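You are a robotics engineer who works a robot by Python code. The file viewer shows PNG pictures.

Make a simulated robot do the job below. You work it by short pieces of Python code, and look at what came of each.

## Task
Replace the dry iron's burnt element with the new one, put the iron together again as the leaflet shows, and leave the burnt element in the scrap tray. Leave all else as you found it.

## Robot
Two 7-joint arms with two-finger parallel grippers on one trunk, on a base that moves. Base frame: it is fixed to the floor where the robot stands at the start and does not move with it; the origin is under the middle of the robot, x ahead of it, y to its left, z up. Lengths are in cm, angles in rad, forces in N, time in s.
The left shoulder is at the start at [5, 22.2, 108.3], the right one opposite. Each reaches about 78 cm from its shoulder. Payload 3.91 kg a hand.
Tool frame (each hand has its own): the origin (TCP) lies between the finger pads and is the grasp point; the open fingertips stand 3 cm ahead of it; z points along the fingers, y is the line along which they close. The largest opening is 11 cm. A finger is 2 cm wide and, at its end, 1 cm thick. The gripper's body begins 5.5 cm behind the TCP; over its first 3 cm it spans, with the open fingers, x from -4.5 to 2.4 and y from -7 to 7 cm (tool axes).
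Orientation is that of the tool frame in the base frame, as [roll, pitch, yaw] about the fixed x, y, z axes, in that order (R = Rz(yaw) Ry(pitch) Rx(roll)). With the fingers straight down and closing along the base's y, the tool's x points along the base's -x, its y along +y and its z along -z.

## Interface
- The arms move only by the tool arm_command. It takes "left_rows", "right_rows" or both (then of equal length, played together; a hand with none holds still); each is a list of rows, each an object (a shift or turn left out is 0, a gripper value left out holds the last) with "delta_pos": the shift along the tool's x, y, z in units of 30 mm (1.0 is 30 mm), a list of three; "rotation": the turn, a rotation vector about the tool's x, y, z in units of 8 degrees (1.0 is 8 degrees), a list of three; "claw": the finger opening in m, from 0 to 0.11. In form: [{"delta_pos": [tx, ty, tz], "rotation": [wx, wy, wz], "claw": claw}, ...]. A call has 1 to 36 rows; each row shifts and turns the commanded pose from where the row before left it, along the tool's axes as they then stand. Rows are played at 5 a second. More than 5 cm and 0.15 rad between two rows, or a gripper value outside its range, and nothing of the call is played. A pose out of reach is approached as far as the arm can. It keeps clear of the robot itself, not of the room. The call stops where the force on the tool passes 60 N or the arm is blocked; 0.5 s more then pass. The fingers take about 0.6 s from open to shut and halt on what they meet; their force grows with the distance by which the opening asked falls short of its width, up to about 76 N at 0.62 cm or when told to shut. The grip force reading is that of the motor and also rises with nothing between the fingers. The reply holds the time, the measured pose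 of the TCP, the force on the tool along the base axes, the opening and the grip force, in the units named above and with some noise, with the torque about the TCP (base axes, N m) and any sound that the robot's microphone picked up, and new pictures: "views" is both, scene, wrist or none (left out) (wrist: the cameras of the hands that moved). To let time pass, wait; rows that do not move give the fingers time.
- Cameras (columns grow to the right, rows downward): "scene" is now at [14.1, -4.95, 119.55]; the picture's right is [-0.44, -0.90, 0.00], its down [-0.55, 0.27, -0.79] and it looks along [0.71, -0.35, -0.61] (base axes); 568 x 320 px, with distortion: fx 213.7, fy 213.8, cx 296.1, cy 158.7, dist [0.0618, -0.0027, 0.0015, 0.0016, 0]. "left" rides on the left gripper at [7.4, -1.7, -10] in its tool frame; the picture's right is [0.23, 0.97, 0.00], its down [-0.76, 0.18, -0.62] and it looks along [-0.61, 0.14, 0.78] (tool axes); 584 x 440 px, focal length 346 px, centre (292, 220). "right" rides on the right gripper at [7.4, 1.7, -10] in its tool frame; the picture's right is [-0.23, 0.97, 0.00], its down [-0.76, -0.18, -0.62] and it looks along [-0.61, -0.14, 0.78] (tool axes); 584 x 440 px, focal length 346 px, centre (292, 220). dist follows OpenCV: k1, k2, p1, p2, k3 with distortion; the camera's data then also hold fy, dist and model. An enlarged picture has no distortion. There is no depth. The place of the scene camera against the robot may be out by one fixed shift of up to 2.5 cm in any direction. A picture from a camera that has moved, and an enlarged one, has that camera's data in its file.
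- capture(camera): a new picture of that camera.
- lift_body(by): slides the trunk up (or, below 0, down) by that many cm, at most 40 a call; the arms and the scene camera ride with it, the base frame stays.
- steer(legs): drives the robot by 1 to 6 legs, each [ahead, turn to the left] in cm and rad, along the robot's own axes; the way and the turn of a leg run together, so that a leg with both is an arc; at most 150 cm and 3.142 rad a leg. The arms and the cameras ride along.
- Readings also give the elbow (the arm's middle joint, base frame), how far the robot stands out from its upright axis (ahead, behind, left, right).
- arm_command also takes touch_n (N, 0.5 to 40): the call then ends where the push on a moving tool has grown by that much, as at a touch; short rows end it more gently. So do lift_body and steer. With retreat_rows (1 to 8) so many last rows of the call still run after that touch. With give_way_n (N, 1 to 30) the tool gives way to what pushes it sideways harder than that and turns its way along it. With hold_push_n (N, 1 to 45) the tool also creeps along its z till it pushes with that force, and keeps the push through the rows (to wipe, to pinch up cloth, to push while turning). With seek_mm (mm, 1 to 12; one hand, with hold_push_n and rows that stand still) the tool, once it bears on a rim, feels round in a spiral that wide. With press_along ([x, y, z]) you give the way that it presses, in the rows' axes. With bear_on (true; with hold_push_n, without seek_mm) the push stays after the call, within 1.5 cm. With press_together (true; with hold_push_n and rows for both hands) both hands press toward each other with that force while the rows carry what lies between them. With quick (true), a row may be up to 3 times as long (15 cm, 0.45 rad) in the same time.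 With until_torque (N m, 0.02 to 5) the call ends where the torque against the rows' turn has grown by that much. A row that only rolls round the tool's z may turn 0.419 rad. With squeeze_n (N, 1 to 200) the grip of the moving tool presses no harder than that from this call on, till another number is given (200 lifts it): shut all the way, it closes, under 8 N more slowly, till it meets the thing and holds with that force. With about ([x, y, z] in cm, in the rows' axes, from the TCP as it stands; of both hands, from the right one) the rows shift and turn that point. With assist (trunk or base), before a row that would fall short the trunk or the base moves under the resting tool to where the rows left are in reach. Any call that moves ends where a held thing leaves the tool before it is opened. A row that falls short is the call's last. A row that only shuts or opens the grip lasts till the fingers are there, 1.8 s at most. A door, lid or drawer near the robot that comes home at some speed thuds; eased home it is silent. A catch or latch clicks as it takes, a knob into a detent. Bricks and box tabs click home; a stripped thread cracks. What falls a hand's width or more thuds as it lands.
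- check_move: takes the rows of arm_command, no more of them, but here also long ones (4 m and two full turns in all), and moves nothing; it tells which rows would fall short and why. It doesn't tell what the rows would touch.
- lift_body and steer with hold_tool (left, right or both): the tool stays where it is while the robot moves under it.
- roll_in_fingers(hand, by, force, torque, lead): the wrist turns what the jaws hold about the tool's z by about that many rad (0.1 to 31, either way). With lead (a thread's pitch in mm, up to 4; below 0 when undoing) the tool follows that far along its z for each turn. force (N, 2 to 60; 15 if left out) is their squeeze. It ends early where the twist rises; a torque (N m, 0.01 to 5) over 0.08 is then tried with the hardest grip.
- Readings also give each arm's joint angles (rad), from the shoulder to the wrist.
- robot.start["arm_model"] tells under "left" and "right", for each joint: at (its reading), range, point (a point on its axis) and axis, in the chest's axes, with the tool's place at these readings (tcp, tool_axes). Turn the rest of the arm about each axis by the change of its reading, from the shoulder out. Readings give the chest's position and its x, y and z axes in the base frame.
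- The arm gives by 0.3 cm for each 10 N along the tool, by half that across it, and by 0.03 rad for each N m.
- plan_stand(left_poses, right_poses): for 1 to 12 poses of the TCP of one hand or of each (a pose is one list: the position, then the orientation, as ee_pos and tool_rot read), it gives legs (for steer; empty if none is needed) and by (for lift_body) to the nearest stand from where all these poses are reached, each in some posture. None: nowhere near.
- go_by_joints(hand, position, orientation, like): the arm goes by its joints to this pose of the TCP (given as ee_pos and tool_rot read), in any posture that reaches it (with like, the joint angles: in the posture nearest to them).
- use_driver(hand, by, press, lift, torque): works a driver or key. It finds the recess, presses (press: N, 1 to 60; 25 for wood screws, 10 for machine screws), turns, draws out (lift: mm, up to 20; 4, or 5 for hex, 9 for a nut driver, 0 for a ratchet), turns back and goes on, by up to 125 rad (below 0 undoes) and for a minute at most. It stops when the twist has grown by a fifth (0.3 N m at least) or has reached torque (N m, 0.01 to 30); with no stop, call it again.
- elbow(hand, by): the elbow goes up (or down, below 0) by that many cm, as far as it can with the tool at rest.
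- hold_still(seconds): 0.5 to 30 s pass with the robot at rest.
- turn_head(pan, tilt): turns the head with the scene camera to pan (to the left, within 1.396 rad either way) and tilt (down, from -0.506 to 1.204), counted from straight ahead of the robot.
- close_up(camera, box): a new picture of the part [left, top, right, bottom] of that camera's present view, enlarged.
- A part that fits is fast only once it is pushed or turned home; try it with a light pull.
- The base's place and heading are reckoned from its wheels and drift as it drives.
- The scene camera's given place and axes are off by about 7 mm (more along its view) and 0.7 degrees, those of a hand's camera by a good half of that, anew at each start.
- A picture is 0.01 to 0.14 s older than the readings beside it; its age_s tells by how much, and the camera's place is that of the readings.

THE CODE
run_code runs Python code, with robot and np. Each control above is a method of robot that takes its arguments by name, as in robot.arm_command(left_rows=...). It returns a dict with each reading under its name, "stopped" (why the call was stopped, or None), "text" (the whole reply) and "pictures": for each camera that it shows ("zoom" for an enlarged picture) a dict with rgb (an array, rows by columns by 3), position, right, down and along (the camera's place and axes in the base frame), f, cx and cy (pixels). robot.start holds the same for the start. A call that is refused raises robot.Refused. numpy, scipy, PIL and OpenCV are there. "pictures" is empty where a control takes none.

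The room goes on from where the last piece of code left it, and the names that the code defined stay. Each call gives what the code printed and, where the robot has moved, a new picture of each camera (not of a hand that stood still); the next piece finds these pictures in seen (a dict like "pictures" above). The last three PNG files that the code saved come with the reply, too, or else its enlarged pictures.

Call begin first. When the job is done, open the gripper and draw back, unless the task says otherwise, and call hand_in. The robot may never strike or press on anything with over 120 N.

Request:
begin()

```text
The code runs in /workdir/runs/start0.
clock: 0.0
left_ee_pos: [40.35, 1.02, 94.61]
left_tool_rot: [3.141, -0.002, -3.142]
left_force: [0.3, 1.0, 0.3]
left_torque: [0.01, -0.01, -0.04]
left_width: 10.98
left_grip_force: 0.1
left_joint angles: [1.669, 0.297, -1.513, 1.703, -1.466, 1.644, -1.728]
left_elbow: [33.75, 29.0, 111.37]
right_ee_pos: [37.13, -40.43, 100.33]
right_tool_rot: [3.141, 0.0, -3.14]
right_force: [-0.9, 0.5, -1.1]
right_torque: [-0.03, -0.01, -0.05]
right_width: 11.0
right_grip_force: 0.0
right_joint angles: [-0.227, 1.983, 0.305, 1.847, 1.972, -1.517, 0.374]
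right_elbow: [9.6, -49.08, 119.88]
trunk travel left (down, up): [-32.5, 15.7]
robot x, y, heading: [0.1, -0.27, 0.001]
stands out: [44.8, 29.3, 34.3, 56.2]
chest position: [0.01, 0.03, 108.22]
chest axes: [[1.0, 0.0, 0.0], [0.0, 1.0, 0.0], [0.0, 0.0, 1.0]]
head pan, tilt: [-0.456, 0.661]
at 0 s; pictures: scene, right, left
```

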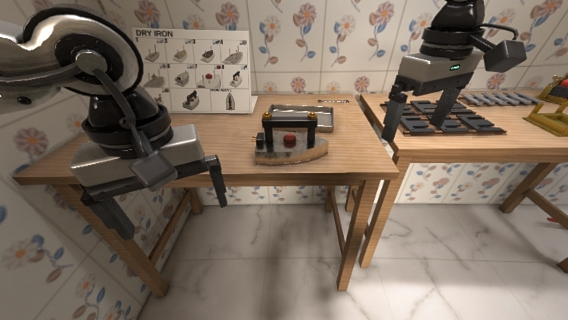

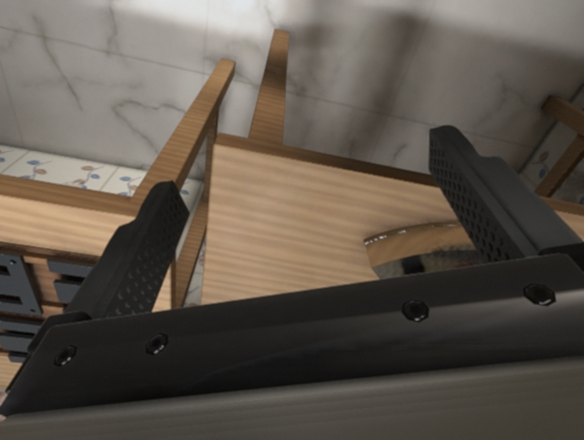

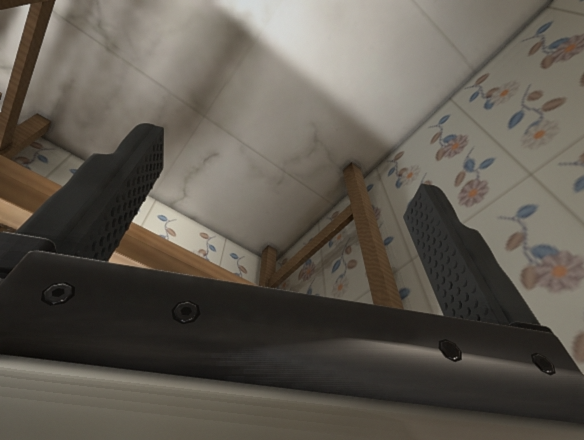

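```python
from PIL import Image
import cv2
print(robot.start.keys())
def sv(p,name):
    Image.fromarray(np.asarray(p['rgb']).astype(np.uint8)).save(name)
r=robot.close_up(camera='scene',box=[130,20,260,120]); sv(r['pictures']['zoom'],'a.png'); print(r['text'])
print({k:(v.shape if hasattr(v,'shape') and k=='rgb' else v) for k,v in r['pictures']['zoom'].items()})
r=robot.close_up(camera='scene',box=[240,85,360,180]); sv(r['pictures']['zoom'],'b.png')
r=robot.close_up(camera='scene',box=[370,60,568,180]); sv(r['pictures']['zoom'],'c.png')
print(robot.start['arm_model'])
```

```text
dict_keys(['stopped', 'text', 'clock', 'left_ee_pos', 'left_tool_rot', 'left_force', 'left_torque', 'left_width', 'left_grip_force', 'left_joint angles', 'left_elbow', 'right_ee_pos', 'right_tool_rot', 'right_force', 'right_torque', 'right_width', 'right_grip_force', 'right_joint angles', 'right_elbow', 'trunk travel left (down, up)', 'robot x, y, heading', 'stands out', 'chest position', 'chest axes', 'head pan, tilt', 'pictures', 'arm_model'])
3.26 times; it has an f, cx and cy of its own
{'position': array([ 14.1 ,  -4.95, 119.55]), 'right': array([-0.4401, -0.8979,  0.    ]), 'down': array([-0.552 ,  0.2706, -0.7887]), 'along': array([ 0.7082, -0.3472, -0.6147]), 'f': 696.0, 'cx': 603.6, 'cy': 441.5, 'age_s': 0.042, 'rgb': (319, 568, 3)}
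{'left': {'at': [1.66836, 0.29653, -1.51268, 1.70396, -1.46643, 1.6441, -1.72735], 'range': [[-1.15192, 2.96706], [-0.40143, 2.56563], [-2.56563, 2.56563], [0.03491, 2.51327], [-2.86234, 2.86234], [-2.00713, 2.00713], [-3.00197, 3.00197]], 'point': [[5.0, 15.78, 0.0], [5.0, 22.22, 0.0], [13.5, 24.83, 0.83], [33.89, 29.01, 2.95], [37.29, 20.26, 3.83], [40.34, 0.97, 5.26], [40.34, 0.97, -0.24]], 'axis': [[0.0, -1.0, 0.0], [-0.0974, 0.0, 0.9952], [-0.9518, -0.2922, -0.0932], [0.1142, -0.0556, -0.9919], [-0.1557, 0.9851, -0.0732], [0.9877, 0.1561, 0.0], [0.0, -0.0001, 1.0]], 'slides': [False, False, False, False, False, False, False], 'tcp': [40.34, 0.97, -13.74], 'tool_axes': [[-1.0, -0.0001, 0.0], [-0.0001, 1.0, 0.0001], [0.0, 0.0001, -1.0]]}, 'right': {'at': [-0.22637, 1.98269, 0.30491, 1.84708, 1.97222, -1.51634, 0.3742], 'range': [[-1.15192, 2.96706], [-0.40143, 2.56563], [-2.56563, 2.56563], [0.03491, 2.51327], [-2.86234, 2.86234], [-2.00713, 2.00713], [-3.00197, 3.00197]], 'point': [[5.0, -15.78, 0.0], [5.0, -22.22, 0.0], [5.8, -30.41, 3.48], [9.66, -49.26, 11.72], [18.93, -47.58, 11.99], [37.13, -40.42, 10.93], [37.13, -40.42, 5.43]], 'axis': [[0.0, -1.0, 0.0], [-0.9745, 0.0, 0.2244], [0.0898, -0.9164, 0.3901], [-0.0963, 0.3818, 0.9192], [0.9292, 0.3656, -0.0545], [0.3661, -0.9306, -0.0001], [-0.0001, 0.0, -1.0]], 'slides': [False, False, False, False, False, False, False], 'tcp': [37.13, -40.42, -8.07], 'tool_axes': [[-1.0, -0.0007, 0.0001], [-0.0007, 1.0, 0.0], [-0.0001, 0.0, -1.0]]}}
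at 0 s; pictures: a.png, b.png, c.png
```

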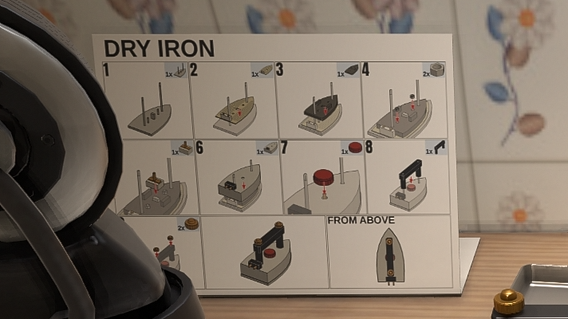

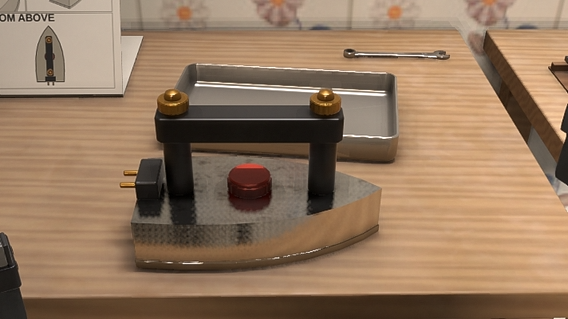

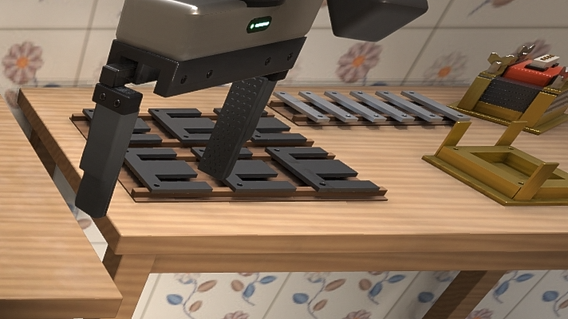

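```python
def zoom(cam,box,name=None,scale=1):
    r=robot.close_up(camera=cam,box=[int(round(b)) for b in box]); p=r['pictures']['zoom']
    if name:
        im=Image.fromarray(np.asarray(p['rgb']).astype(np.uint8))
        if scale!=1: im=im.resize((int(im.width*scale),int(im.height*scale)),Image.LANCZOS)
        im.save(name)
    return p
zoom('scene',[135,30,205,70],'a.png',2)
zoom('scene',[185,30,255,70],'b.png',2)
zoom('scene',[135,60,205,100],'c.png',2)
```

```text
at 0 s; pictures: a.png, b.png, c.png
```

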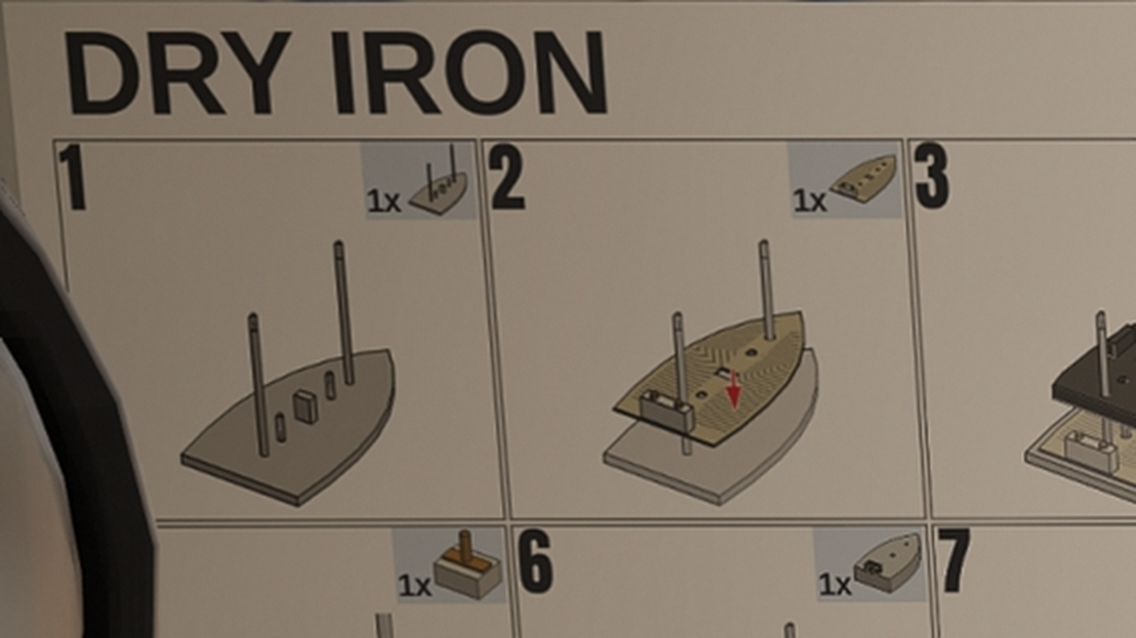

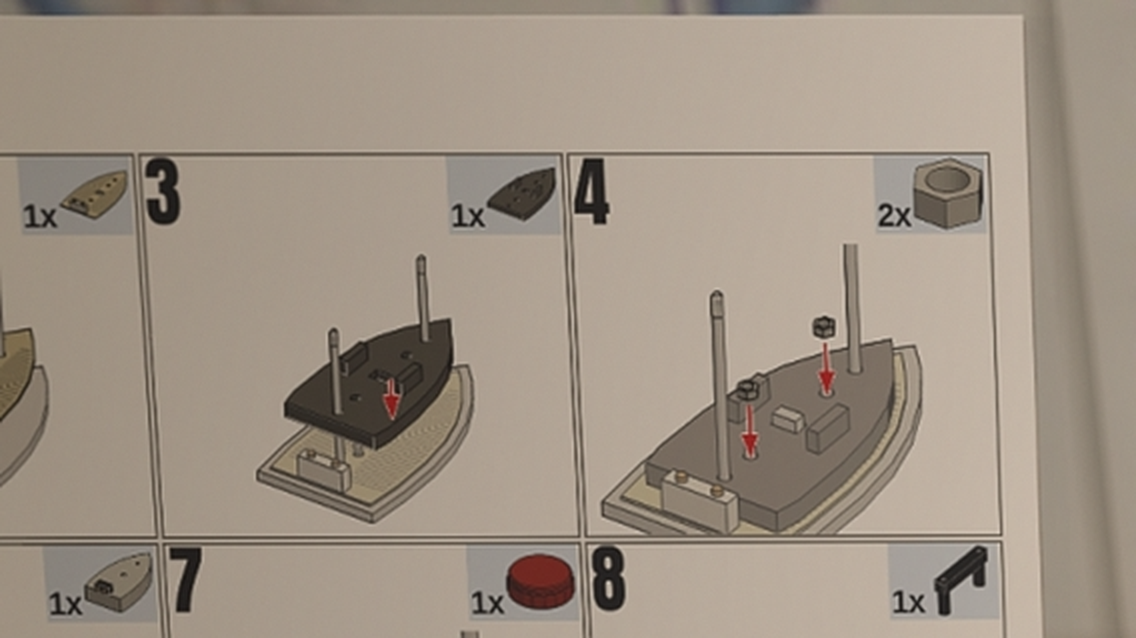

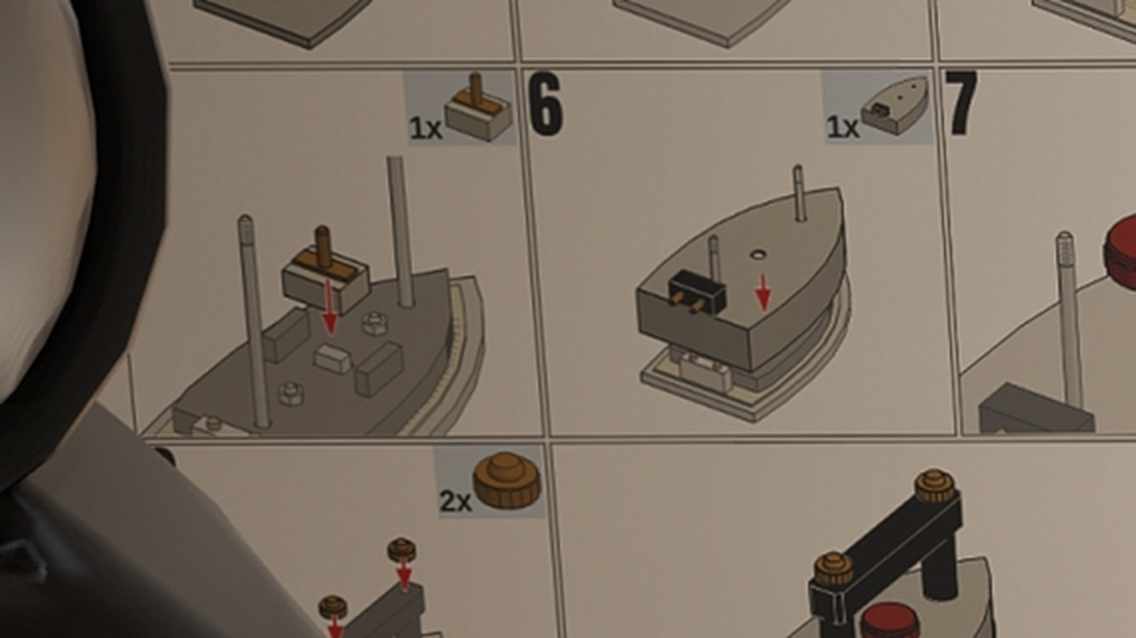

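```python
zoom('scene',[190,58,260,98],'a.png',2)
zoom('scene',[140,82,210,120],'b.png',2)
zoom('scene',[190,82,260,120],'c.png',2)
```

```text
at 0 s; pictures: a.png, b.png, c.png
```

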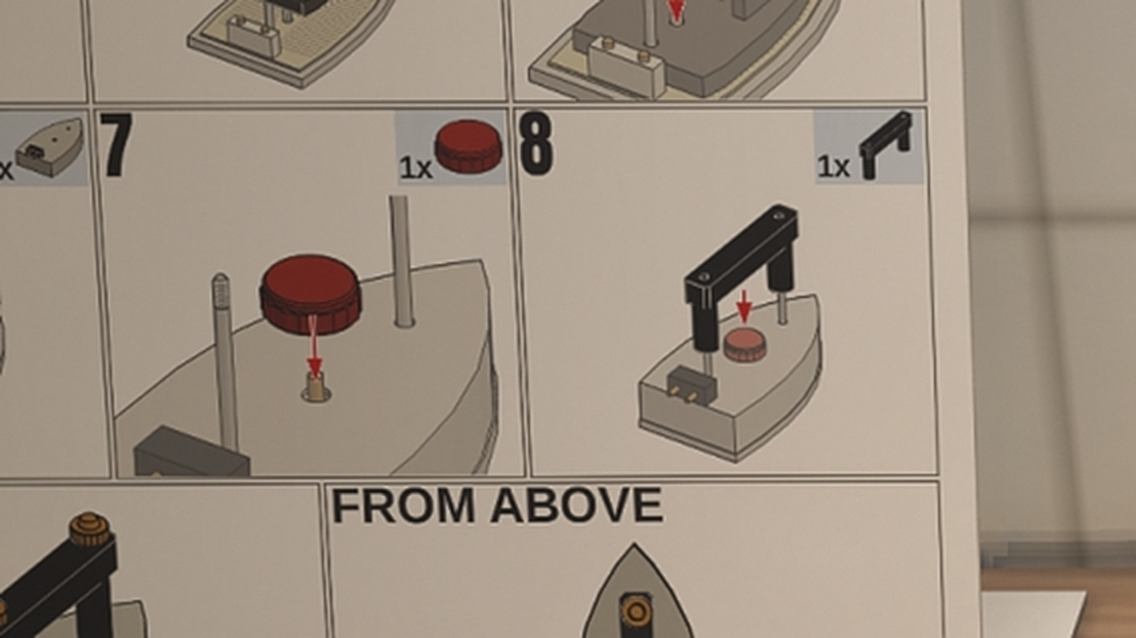

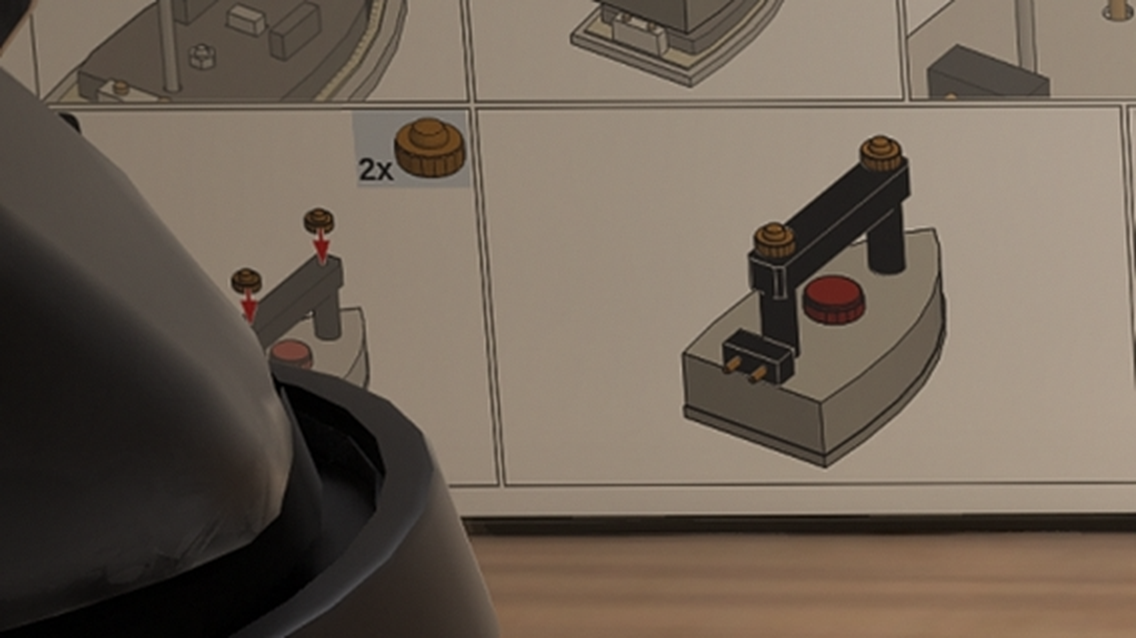

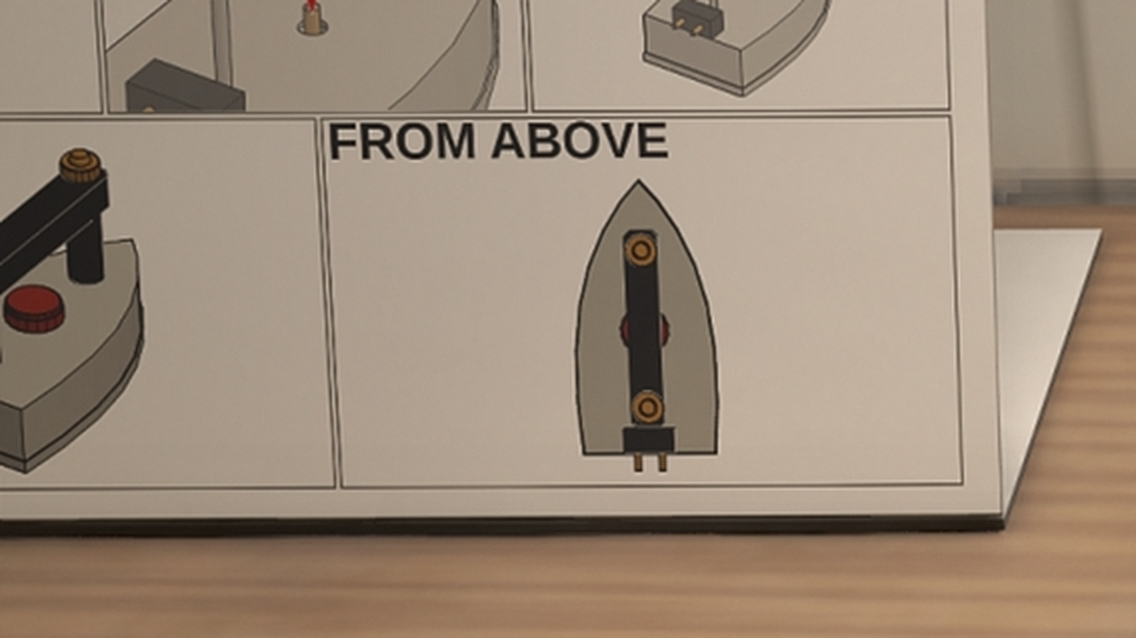

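```python
import json
from scipy.spatial.transform import Rotation as Rot
np.set_printoptions(precision=3,suppress=True,linewidth=150)
def ray(p,u,v):
    if p.get('dist') is not None:
        K=np.array([[p['f'],0,p['cx']],[0,p.get('fy',p['f']),p['cy']],[0,0,1]])
        x,y=cv2.undistortPoints(np.array([[[u,v]]],float),K,np.array(p['dist'],float))[0,0]
    else:
        x=(u-p['cx'])/p['f']; y=(v-p['cy'])/p['f']
    d=np.array(p['along'])+x*np.array(p['right'])+y*np.array(p['down'])
    return np.array(p['position'],float), d/np.linalg.norm(d)
def onz(p,u,v,z):
    o,d=ray(p,u,v); return o+d*(z-o[2])/d[2]
def proj(p,P):
    P=np.asarray(P,float)-np.array(p['position'])
    x=P@np.array(p['right']);y=P@np.array(p['down']);z=P@np.array(p['along'])
    x=x/z;y=y/z
    if p.get('dist') is not None:
        k1,k2,p1,p2,k3=p['dist']; r2=x*x+y*y; f=1+k1*r2+k2*r2*r2+k3*r2**3
        x,y=x*f+2*p1*x*y+p2*(r2+2*x*x), y*f+p1*(r2+2*y*y)+2*p2*x*y
    return np.stack([p['cx']+p['f']*x,p['cy']+p.get('fy',p['f'])*y],-1)
def tri(obs):
    A=np.zeros((3,3));b=np.zeros(3);rs=[]
    for p,u,v in obs:
        o,d=ray(p,u,v);M=np.eye(3)-np.outer(d,d);A+=M;b+=M@o;rs.append((o,M))
    X=np.linalg.solve(A,b)
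    return X,[round(float(np.linalg.norm(M@(X-o))),3) for o,M in rs]
S0=robot.start['pictures']
print({k:v for k,v in S0['scene'].items() if k!='rgb'})
print({k:v for k,v in S0['right'].items() if k!='rgb'})
print('corner',tri([(S0['scene'],398,172),(S0['right'],215,145)]))
print('tip',tri([(S0['scene'],328,151),(S0['right'],364,240)]))
for z in (72,75,78):
    print(z,[onz(S0['scene'],u,v,z) for u,v in [(398,172),(14,177),(356,95),(255,163),(328,152),(270,105),(334,131),(334,101),(252,113)]])
```

```text
{'position': array([ 14.1 ,  -4.95, 119.55]), 'right': array([-0.44 , -0.898,  0.   ]), 'down': array([-0.552,  0.271, -0.789]), 'along': array([ 0.708, -0.347, -0.615]), 'f': 213.7, 'cx': 296.1, 'cy': 158.7, 'fy': 213.8, 'dist': array([ 0.062, -0.003,  0.002,  0.002,  0.   ]), 'model': 'radial', 'age_s': 0.042}
{'position': array([ 29.82, -38.64, 110.25]), 'right': array([0.226, 0.974, 0.001]), 'down': array([ 0.763, -0.177,  0.621]), 'along': array([ 0.605, -0.14 , -0.783]), 'f': 346.5, 'cx': 292.0, 'cy': 220.0, 'age_s': 0.025}
corner (array([ 41.926, -48.941,  80.778]), [0.405, 0.405])
tip (array([ 56.688, -36.606,  81.646]), [0.163, 0.163])
72 [array([ 47.68 , -58.907,  72.   ]), array([98.809, 49.277, 72.   ]), array([107.384, -89.129,  72.   ]), array([ 73.051, -17.721,  72.   ]), array([ 67.285, -44.395,  72.   ]), array([116.672, -39.775,  72.   ]), array([ 79.174, -55.103,  72.   ]), array([105.993, -73.141,  72.   ]), array([111.637, -28.387,  72.   ])]
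75 [array([ 45.561, -55.503,  75.   ]), array([93.464, 45.856, 75.   ]), array([101.499, -83.818,  75.   ]), array([ 69.332, -16.915,  75.   ]), array([ 63.93 , -41.906,  75.   ]), array([110.2  , -37.578,  75.   ]), array([ 75.069, -51.939,  75.   ]), array([100.195, -68.839,  75.   ]), array([105.483, -26.909,  75.   ])]
78 [array([ 43.443, -52.098,  78.   ]), array([88.12 , 42.435, 78.   ]), array([ 95.613, -78.507,  78.   ]), array([ 65.613, -16.11 ,  78.   ]), array([ 60.574, -39.418,  78.   ]), array([103.729, -35.381,  78.   ]), array([ 70.963, -48.774,  78.   ]), array([ 94.397, -64.536,  78.   ]), array([ 99.329, -25.43 ,  78.   ])]
at 0 s; pictures: none, as the robot has not moved
```

```python
LAST={'r':robot.start}
def upd(r):
    if 'left_ee_pos' in r: LAST['r']=r
    return r
def RofE(e): return Rot.from_euler('xyz',e).as_matrix()
def EofR(R): return Rot.from_matrix(R).as_euler('xyz')
def pose(h,r=None):
    r=r or LAST['r']; return np.array(r[h+'_ee_pos'],float),RofE(r[h+'_tool_rot'])
def Rz(a): return Rot.from_euler('z',a).as_matrix()
def Ry(a): return Rot.from_euler('y',a).as_matrix()
def Rx(a): return Rot.from_euler('x',a).as_matrix()
RD=np.array([[-1,0,0],[0,1,0],[0,0,-1.]])
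def down(yaw): return Rz(yaw)@RD
def mkrows(p0,R0,p1,R1,step=2.0,rstep=0.1,claw=None,n=None):
    rv=Rot.from_matrix(R0.T@R1).as_rotvec()
    if n is None: n=max(1,int(np.ceil(np.linalg.norm(p1-p0)/step-1e-9)),int(np.ceil(np.linalg.norm(rv)/rstep-1e-9)))
    rows=[];R=R0.copy();dR=Rot.from_rotvec(rv/n).as_matrix()
    for i in range(n):
        row={'delta_pos':[float(x) for x in R.T@(p1-p0)/n/3.0],'rotation':[float(x) for x in rv/n/np.radians(8)]}
        if claw is not None: row['claw']=claw/100
        rows.append(row);R=R@dR
    return rows
def brief(h,r=None):
    r=r or LAST['r']
    print(h,'pos',r[h+'_ee_pos'],'rot',r[h+'_tool_rot'],'F',r[h+'_force'],'T',r[h+'_torque'],'w',r[h+'_width'],'g',r[h+'_grip_force'],'stop:',r['stopped'])
for i in range(4):
    r=upd(robot.hold_still(seconds=0.5)); brief('left'); brief('right')
print(r['text'])
c=robot.capture(camera='scene'); print(c.keys(), c['text'])
```

```text
left pos [40.36, 1.02, 94.62] rot [3.141, -0.002, -3.142] F [-0.1, -0.5, 0.3] T [-0.02, -0.01, -0.04] w 10.98 g 0.0 stop: None
right pos [37.13, -40.43, 100.33] rot [3.141, 0.0, -3.14] F [0.7, 0.3, -0.1] T [0.02, 0.0, 0.03] w 11.0 g 0.1 stop: None
left pos [40.35, 1.01, 94.61] rot [3.141, -0.002, -3.142] F [-0.2, -0.5, 0.6] T [0.01, 0.01, 0.0] w 10.98 g 0.1 stop: None
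right pos [37.13, -40.43, 100.33] rot [3.141, 0.0, -3.14] F [0.3, -0.3, 0.6] T [-0.04, -0.02, 0.02] w 11.0 g 0.1 stop: None
left pos [40.35, 1.02, 94.61] rot [3.141, -0.002, -3.142] F [-0.2, -0.5, 0.1] T [0.0, 0.03, 0.03] w 10.98 g 0.2 stop: None
right pos [37.13, -40.43, 100.33] rot [3.141, 0.0, -3.14] F [0.7, -0.1, 0.0] T [-0.02, 0.01, -0.01] w 11.0 g 0.1 stop: None
left pos [40.35, 1.02, 94.61] rot [3.141, -0.002, -3.142] F [0.1, -0.1, 0.8] T [0.02, -0.01, 0.03] w 10.98 g 0.0 stop: None
right pos [37.13, -40.43, 100.33] rot [3.141, 0.0, -3.14] F [0.4, -0.6, 0.5] T [-0.01, -0.02, 0.01] w 11.0 g 0.1 stop: None
clock: 2.0
left_ee_pos: [40.35, 1.02, 94.61]
left_tool_rot: [3.141, -0.002, -3.142]
left_force: [0.1, -0.1, 0.8]
left_mean force: [0.05, 0.1, 0.08]
left_torque: [0.02, -0.01, 0.03]
left_width: 10.98
left_grip_force: 0.0
left_joint angles: [1.669, 0.297, -1.513, 1.703, -1.466, 1.644, -1.728]
left_elbow: [33.75, 29.0, 111.37]
right_ee_pos: [37.13, -40.43, 100.33]
right_tool_rot: [3.141, 0.0, -3.14]
right_force: [0.4, -0.6, 0.5]
right_mean force: [-0.16, 0.15, -0.04]
right_torque: [-0.01, -0.02, 0.01]
right_width: 11.0
right_grip_force: 0.1
right_joint angles: [-0.227, 1.983, 0.305, 1.847, 1.972, -1.517, 0.374]
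right_elbow: [9.6, -49.08, 119.88]
trunk travel left (down, up): [-32.5, 15.7]
robot x, y, heading: [0.1, -0.27, 0.001]
stands out: [44.8, 29.3, 34.3, 56.2]
chest position: [0.01, 0.03, 108.22]
chest axes: [[1.0, 0.0, 0.0], [0.0, 1.0, 0.0], [0.0, 0.0, 1.0]]
head pan, tilt: [-0.456, 0.661]
dict_keys(['stopped', 'text', 'taken', 'pictures']) taken
at 2 s; pictures: scene
```

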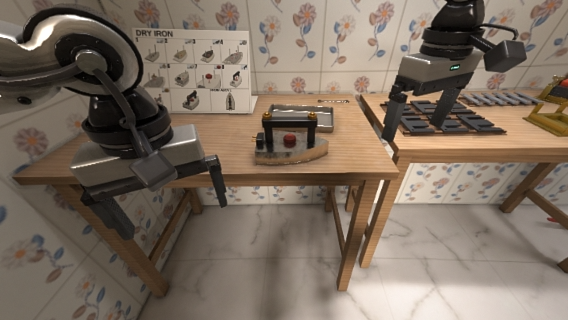

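```python
print([onz(S0['scene'],u,v,0) for u,v in [(150,262),(128,300),(205,206),(330,206)]])
def cmd(h,rows,**kw):
    r=None
    for i in range(0,len(rows),36):
        r=upd(robot.arm_command(**{h+'_rows':rows[i:i+36]},**kw))
        if r['stopped']: break
    return r
def move(h,p1=None,R1=None,step=2.5,rstep=0.12,claw=None,n=None,quiet=False,**kw):
    p0,R0=pose(h)
    p1=p0 if p1 is None else np.array(p1,float); R1=R0 if R1 is None else R1
    r=cmd(h,mkrows(p0,R0,p1,R1,step,rstep,claw,n),**kw)
    if not quiet: brief(h)
    return r
def chk(h,p1,R1=None):
    p0,R0=pose(h); R1=R0 if R1 is None else R1
    rows=mkrows(p0,R0,np.array(p1,float),R1,4.5,0.14)
    if len(rows)>36: rows=mkrows(p0,R0,np.array(p1,float),R1,n=36)
    r=robot.check_move(**{h+'_rows':rows}); return r['text']
print(chk('left',[38,26,100]))
r=move('left',[38,26,100]); print(r['text'])
```

```text
[array([104.537,  40.21 ,   0.   ]), array([88.796, 48.187,  0.   ]), array([131.6  ,   8.721,   0.   ]), array([ 92.593, -70.06 ,   0.   ])]
every row is in reach
left pos [37.7, 25.78, 99.82] rot [-3.14, -0.002, 3.14] F [-0.9, 0.3, 0.1] T [-0.01, 0.0, -0.01] w 10.98 g 0.1 stop: None
clock: 4.7
left_ee_pos: [37.7, 25.78, 99.82]
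left_tool_rot: [-3.14, -0.002, 3.14]
left_force: [-0.9, 0.3, 0.1]
left_torque: [-0.01, 0.0, -0.01]
left_width: 10.98
left_grip_force: 0.1
left_joint angles: [1.721, 1.084, -1.384, 2.023, -1.361, 1.824, -2.169]
left_elbow: [20.43, 47.51, 111.22]
right_ee_pos: [37.13, -40.44, 100.32]
right_tool_rot: [3.141, 0.0, -3.14]
right_force: [-0.6, 1.1, -0.2]
right_torque: [-0.02, -0.02, 0.0]
right_width: 11.0
right_grip_force: 0.0
right_joint angles: [-0.229, 1.981, 0.304, 1.848, 1.97, -1.513, 0.375]
right_elbow: [9.96, -49.47, 120.03]
left joints allow a turn about the tool's z of: [0.873, -5.236]
trunk travel left (down, up): [-32.5, 15.7]
robot x, y, heading: [0.1, -0.27, 0.001]
stands out: [42.4, 29.3, 54.1, 56.2]
chest position: [-0.07, -0.05, 108.36]
chest axes: [[1.0, 0.0, -0.0001], [0.0, 1.0, 0.0001], [0.0001, -0.0001, 1.0]]
head pan, tilt: [-0.456, 0.661]
at 5 s; pictures: scene, left
```

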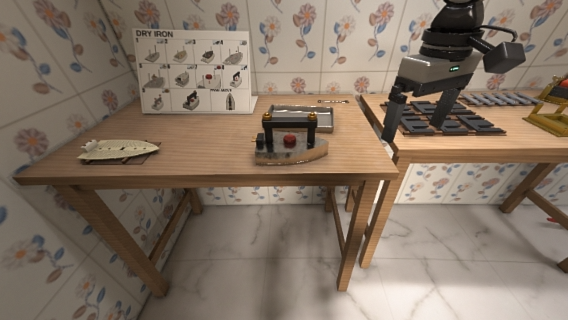

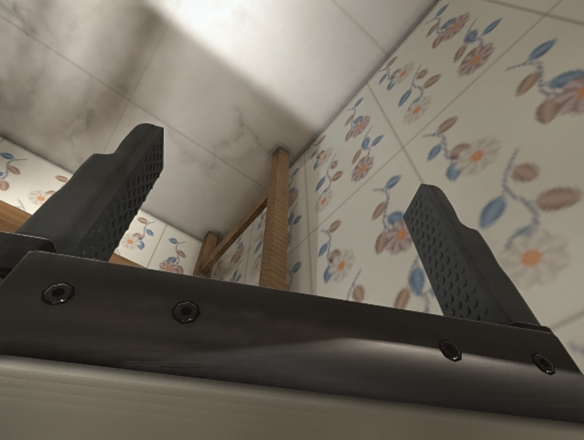

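```python
upd(robot.hold_still(seconds=0.5)); brief('left')
zoom('scene',[70,120,170,180],'a.png',2)
zoom('scene',[245,105,340,170],'b.png',2)
zoom('scene',[260,88,360,140],'c.png',2)
```

```text
left pos [37.7, 25.77, 99.82] rot [3.141, -0.002, -3.142] F [-0.1, 0.7, 0.2] T [-0.02, 0.01, 0.03] w 10.98 g 0.1 stop: None
at 5 s; pictures: scene, a.png, b.png, c.png
```

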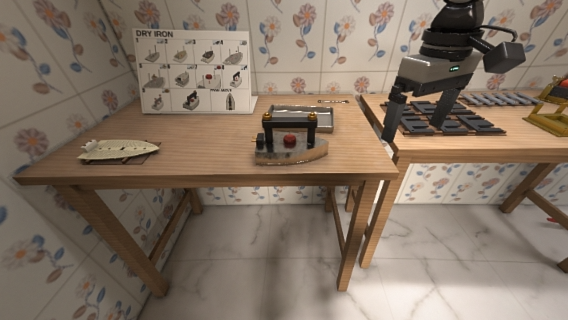

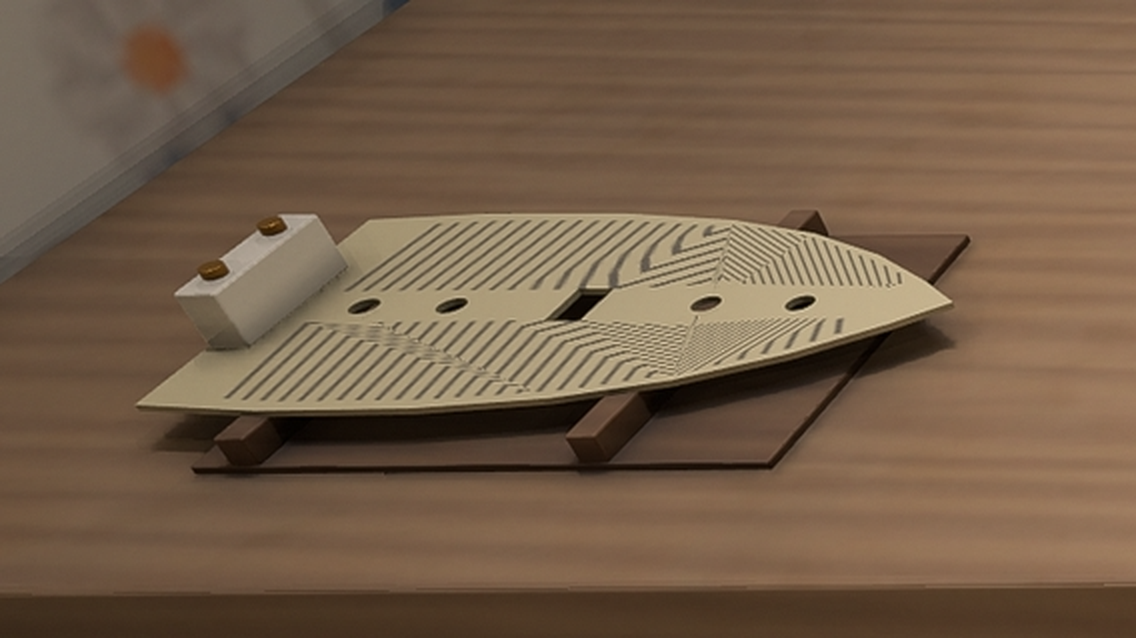

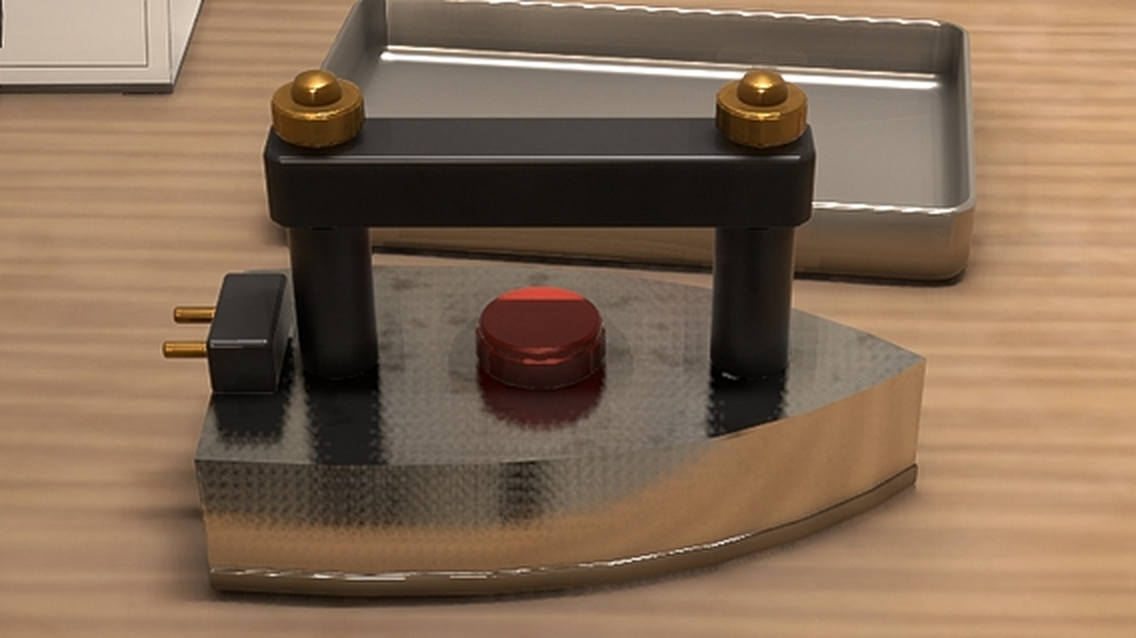

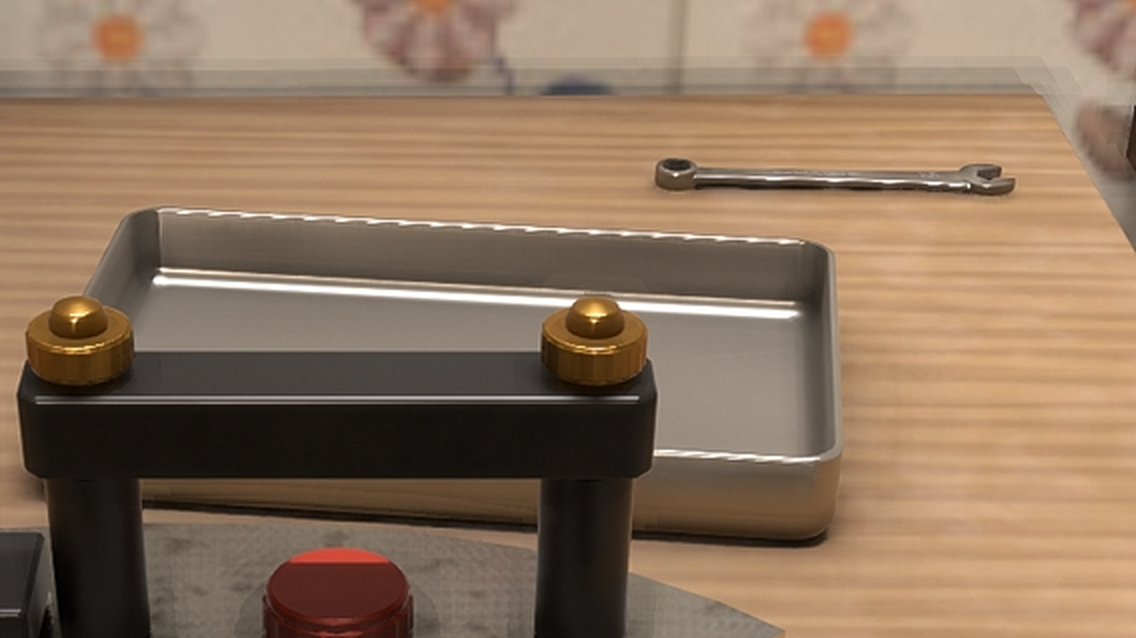

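```python
p=seen['scene']
a=onz(p,397,172,81);b=onz(p,14,177,81); print(a,b)
TH=np.arctan2(*(b-a)[[1,0]])-np.pi/2; print(TH)
def uv(P): return Rz(-TH)@P
for n,(u,v,z) in dict(corner=(397,172,81),cornerL=(14,177,81),far=(355,95,81),ironback=(255,164,81),tip=(327,154,81),newtip=(160,148,82),newback=(77,158,82),tray=(332,133,81),trayfar=(334,106,83),wr1=(319,101,81),wr2=(349,102,81),leafL=(142,114,81),leafR=(252,114,81)).items():
    print(n,uv(onz(p,u,v,z)))
print(uv(onz(p,128,300,0)))
```

```text
[ 41.537 -48.617  81.   ] [83.025 39.173 81.   ]
-0.44147523986223103
corner [ 58.327 -26.208  81.   ]
cornerL [58.327 70.891 81.   ]
far [112.773 -27.485  81.   ]
ironback [62.219 12.587 81.   ]
tip [66.684 -8.542 81.   ]
newtip [69.08  41.631 82.   ]
newback [64.523 60.963 82.   ]
tray [ 78.836 -11.826  81.   ]
trayfar [ 96.469 -14.973  83.   ]
wr1 [106.35   -9.997  81.   ]
wr2 [104.879 -23.068  81.   ]
leafL [93.624 60.209 81.   ]
leafR [93.871 18.087 81.   ]
[59.746 81.601  0.   ]
at 5 s; pictures: none, as the robot has not moved
```

```python
move('left',[33,26,106]); move('right',[33,-36,106])
ang=np.arctan2(9,26)
r=upd(robot.steer(legs=[[0,float(TH+ang)],[float(np.hypot(9,26)),0],[0,float(-ang)]])); print(r['text'])
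r=upd(robot.turn_head(pan=-0.1,tilt=0.8)); print({k:v for k,v in r['pictures']['scene'].items() if k!='rgb'})
```

```text
left pos [33.21, 26.17, 106.07] rot [3.141, 0.0, -3.142] F [-0.7, 0.2, -0.2] T [-0.01, 0.01, 0.0] w 10.98 g 0.0 stop: None
right pos [32.84, -36.02, 105.81] rot [-3.141, 0.002, -3.14] F [0.3, 0.1, -0.4] T [-0.02, -0.03, -0.01] w 11.0 g 0.1 stop: None
clock: 11.2
left_ee_pos: [68.15, 5.66, 106.11]
left_tool_rot: [-3.142, -0.001, 2.68]
left_force: [0.7, 0.9, -0.7]
left_torque: [0.02, 0.01, 0.01]
left_width: 10.98
left_grip_force: 0.1
left_joint angles: [1.92, 1.122, -1.349, 2.075, -1.154, 1.953, -2.089]
left_elbow: [64.67, 31.84, 113.37]
right_ee_pos: [40.0, -49.85, 105.81]
right_tool_rot: [3.14, 0.0, 2.681]
right_force: [-0.6, -0.3, 0.6]
right_torque: [-0.04, 0.01, 0.01]
right_width: 11.0
right_grip_force: 0.2
right_joint angles: [-0.028, 2.009, 0.347, 1.99, 2.098, -1.655, 0.524]
right_elbow: [11.16, -49.82, 121.2]
trunk travel left (down, up): [-32.3, 15.9]
robot x, y, heading: [26.71, -2.78, -0.465]
stands out: [38.0, 29.3, 54.7, 56.1]
chest position: [26.69, -3.02, 108.05]
chest axes: [[0.8957, -0.4446, -0.0001], [0.4446, 0.8957, -0.0002], [0.0002, 0.0001, 1.0]]
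head pan, tilt: [-0.456, 0.661]
{'position': array([ 38.98, -10.31, 117.88]), 'right': array([-0.531, -0.847,  0.   ]), 'down': array([-0.607,  0.381, -0.698]), 'along': array([ 0.591, -0.371, -0.717]), 'f': 213.7, 'cx': 296.1, 'cy': 158.7, 'fy': 213.8, 'dist': array([ 0.062, -0.003,  0.002,  0.002,  0.   ]), 'model': 'radial', 'age_s': 0.035}
at 12 s; pictures: scene, right, left
```

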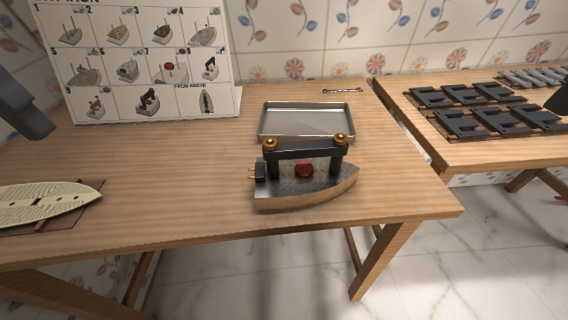

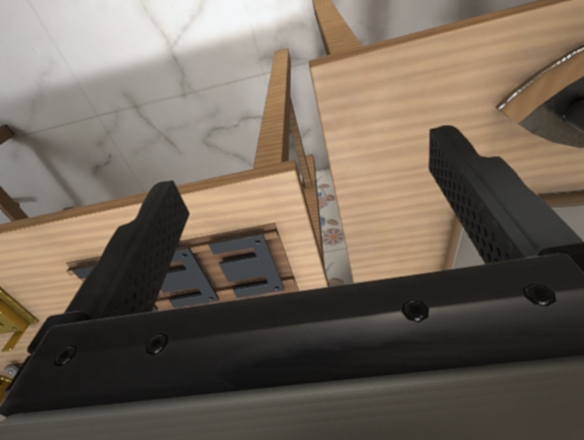

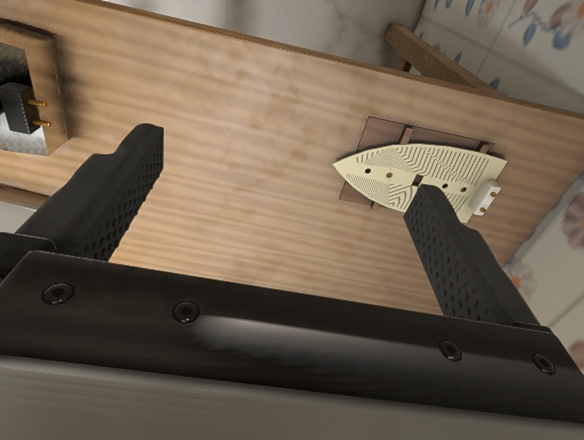

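```python
W=Rz(-TH)
def wp(p):
    q=dict(p)
    for k in ('position','right','down','along'): q[k]=W@np.array(p[k],float)
    return q
def pose(h,r=None):
    r=r or LAST['r']; return W@np.array(r[h+'_ee_pos'],float),W@RofE(r[h+'_tool_rot'])
def force(h,r=None):
    r=r or LAST['r']; return W@np.array(r.get(h+'_mean force',r[h+'_force']),float)
def yawof(R): return np.arctan2(-R[1,0],-R[0,0])
def brief(h,r=None):
    r=r or LAST['r']; p,R=pose(h,r)
    print(h,'pos',p.round(2),'yaw %.3f'%yawof(R),'z',R[:,2].round(3),'F',force(h,r).round(1),'T',(W@np.array(r[h+'_torque'])).round(2),'w',r[h+'_width'],'g',r[h+'_grip_force'],('STOP:'+str(r['stopped'])) if r['stopped'] else '')
brief('left');brief('right')
print(chk('right',[62,-10,104],down(0)))
move('right',[62,-10,104],down(0))
for i in range(3):
    upd(robot.arm_command(right_rows=[{},{}])); brief('right')
for i in range(4):
    move('right',[62,-10,104],down(0))
print(LAST['r']['text'])
```

```text
left pos [ 59.2   34.19 106.12] yaw -0.020 z [-0.001  0.    -1.   ] F [ 0.2  0.1 -0.6] T [ 0.   -0.03  0.01] w 10.98 g 0.2 
right pos [ 57.43 -28.03 105.8 ] yaw -0.019 z [ 0.     0.002 -1.   ] F [ 1.   0.2 -0.8] T [-0.01 -0.03 -0.01] w 11.0 g 0.1 
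every row is in reach
right pos [ 62.03 -10.12 103.84] yaw -0.003 z [-0.004 -0.002 -1.   ] F [0.5 0.9 1. ] T [ 0.03  0.   -0.03] w 11.0 g 0.0 
right pos [ 62.05 -10.09 103.83] yaw -0.003 z [-0.004 -0.001 -1.   ] F [-0.  -0.1  0.1] T [ 0.04 -0.01 -0.03] w 11.0 g 0.1 
right pos [ 62.04 -10.1  103.83] yaw -0.003 z [-0.004 -0.001 -1.   ] F [ 0.6  0.1 -0.1] T [-0.01  0.02 -0.03] w 11.0 g 0.0 
right pos [ 62.04 -10.1  103.83] yaw -0.003 z [-0.004 -0.001 -1.   ] F [ 0.3  0.1 -0.2] T [ 0.04 -0.01 -0.01] w 11.0 g 0.1 
right pos [ 61.9   -9.87 103.93] yaw 0.004 z [ 0.003  0.001 -1.   ] F [ 0.4  0.5 -0.2] T [-0.02  0.02 -0.05] w 11.0 g 0.0 
right pos [ 62.16 -10.06 104.15] yaw 0.005 z [ 0.007 -0.001 -1.   ] F [-0.4 -0.2  0. ] T [ 0.02 -0.02  0.01] w 11.0 g 0.1 
right pos [ 61.95  -9.97 104.03] yaw -0.004 z [-0.004 -0.001 -1.   ] F [-0.8 -0.8  0.2] T [0.   0.01 0.03] w 11.0 g 0.0 
right pos [ 61.95  -9.94 104.05] yaw -0.004 z [-0.003 -0.001 -1.   ] F [0.1 0.5 0.5] T [ 0.01 -0.02 -0.03] w 11.0 g 0.0 
clock: 18.0
left_ee_pos: [68.12, 5.59, 106.02]
left_tool_rot: [-3.142, -0.001, 2.68]
left_force: [0.0, -0.5, -0.2]
left_torque: [0.02, 0.01, 0.0]
left_width: 10.98
left_grip_force: 0.0
left_joint angles: [1.92, 1.122, -1.349, 2.077, -1.155, 1.951, -2.089]
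left_elbow: [64.9, 31.68, 113.91]
right_ee_pos: [51.76, -35.46, 104.05]
right_tool_rot: [-3.141, -0.003, 2.696]
right_force: [0.3, 0.4, 0.5]
right_torque: [0.0, -0.02, -0.03]
right_width: 11.0
right_grip_force: 0.0
right_joint angles: [-0.602, 2.431, 0.906, 1.974, 2.234, -1.395, 0.941]
right_elbow: [26.12, -47.79, 126.79]
right joints allow a turn about the tool's z of: [2.094, -4.014]
trunk travel left (down, up): [-32.3, 15.9]
robot x, y, heading: [26.71, -2.78, -0.465]
stands out: [41.8, 29.3, 54.7, 47.5]
chest position: [26.66, -3.02, 108.09]
chest axes: [[0.8955, -0.445, 0.0], [0.445, 0.8955, 0.0], [0.0, 0.0, 1.0]]
head pan, tilt: [-0.099, 0.799]
at 18 s; pictures: scene, right
```

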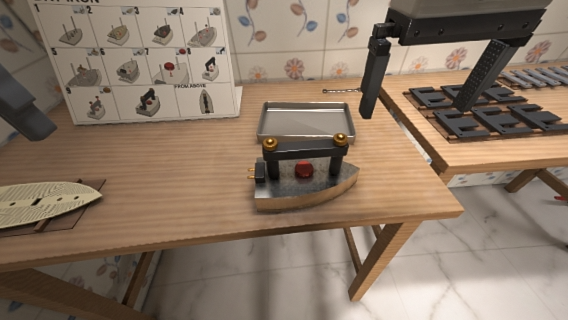

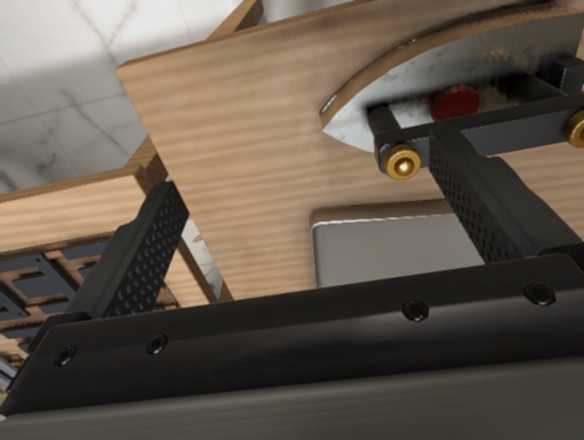

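```python
def cap(cam):
    p=wp(robot.capture(camera=cam)['pictures'][cam])
    if cam!='scene': p['tp'],p['tR']=pose(cam); p['cam']=cam
    return p
def settle(): return upd(robot.hold_still(seconds=0.5))
def zoom(cam,box,name=None,scale=1):
    r=robot.close_up(camera=cam,box=[int(round(b)) for b in box]); p=wp(r['pictures']['zoom']); p['cam']=cam
    if cam!='scene': p['tp'],p['tR']=pose(cam)
    if name:
        im=Image.fromarray(np.asarray(p['rgb']).astype(np.uint8))
        if scale!=1: im=im.resize((int(im.width*scale),int(im.height*scale)),Image.LANCZOS)
        im.save(name)
    return p
ps=cap('scene')
for u,v in [(440,110),(470,100),(520,110),(560,125),(450,135),(410,90)]: print(onz(ps,u,v,82))
print(chk('right',[66,-40,98],down(0)))
move('right',[64,-25,104],down(0));move('right',[68,-40,98],down(0)); settle()
pr=cap('right'); p0,R0=pose('right')
print(R0.T@(pr['position']-p0), R0.T@pr['right'],R0.T@pr['down'],R0.T@pr['along'])
z=zoom('right',[146,0,438,220],'a.png'); print({k:(v if k!='rgb' else v.shape) for k,v in z.items()})
```

```text
[ 89.107 -40.612  82.   ]
[ 92.9   -52.032  82.   ]
[ 85.982 -61.138  82.   ]
[ 78.475 -64.609  82.   ]
[ 78.166 -36.603  82.   ]
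[101.45  -37.905  82.   ]
every row is in reach
right pos [ 64.06 -25.04 103.76] yaw -0.004 z [-0.003 -0.001 -1.   ] F [-0.2 -0.7  0.3] T [ 0.04 -0.01  0.  ] w 11.0 g 0.0 
right pos [ 68.09 -39.9   98.07] yaw 0.007 z [ 0.004  0.003 -1.   ] F [0.5 0.1 0.5] T [-0.    0.01 -0.02] w 11.0 g 0.2 
[  7.394   1.626 -10.084] [-0.224  0.974 -0.   ] [-0.762 -0.175 -0.624] [-0.608 -0.14   0.782]
{'position': array([ 60.643, -38.334, 108.14 ]), 'right': array([0.221, 0.975, 0.005]), 'down': array([ 0.76 , -0.175,  0.626]), 'along': array([ 0.612, -0.135, -0.78 ]), 'f': 693.0, 'cx': 292.0, 'cy': 440.0, 'age_s': 0.046, 'rgb': (440, 584, 3), 'cam': 'right', 'tp': array([ 68.084, -39.895,  98.08 ]), 'tR': array([[-1.   , -0.004,  0.004],
       [-0.004,  1.   ,  0.004],
       [-0.004,  0.004, -1.   ]])}
at 23 s; pictures: scene, right, a.png
```

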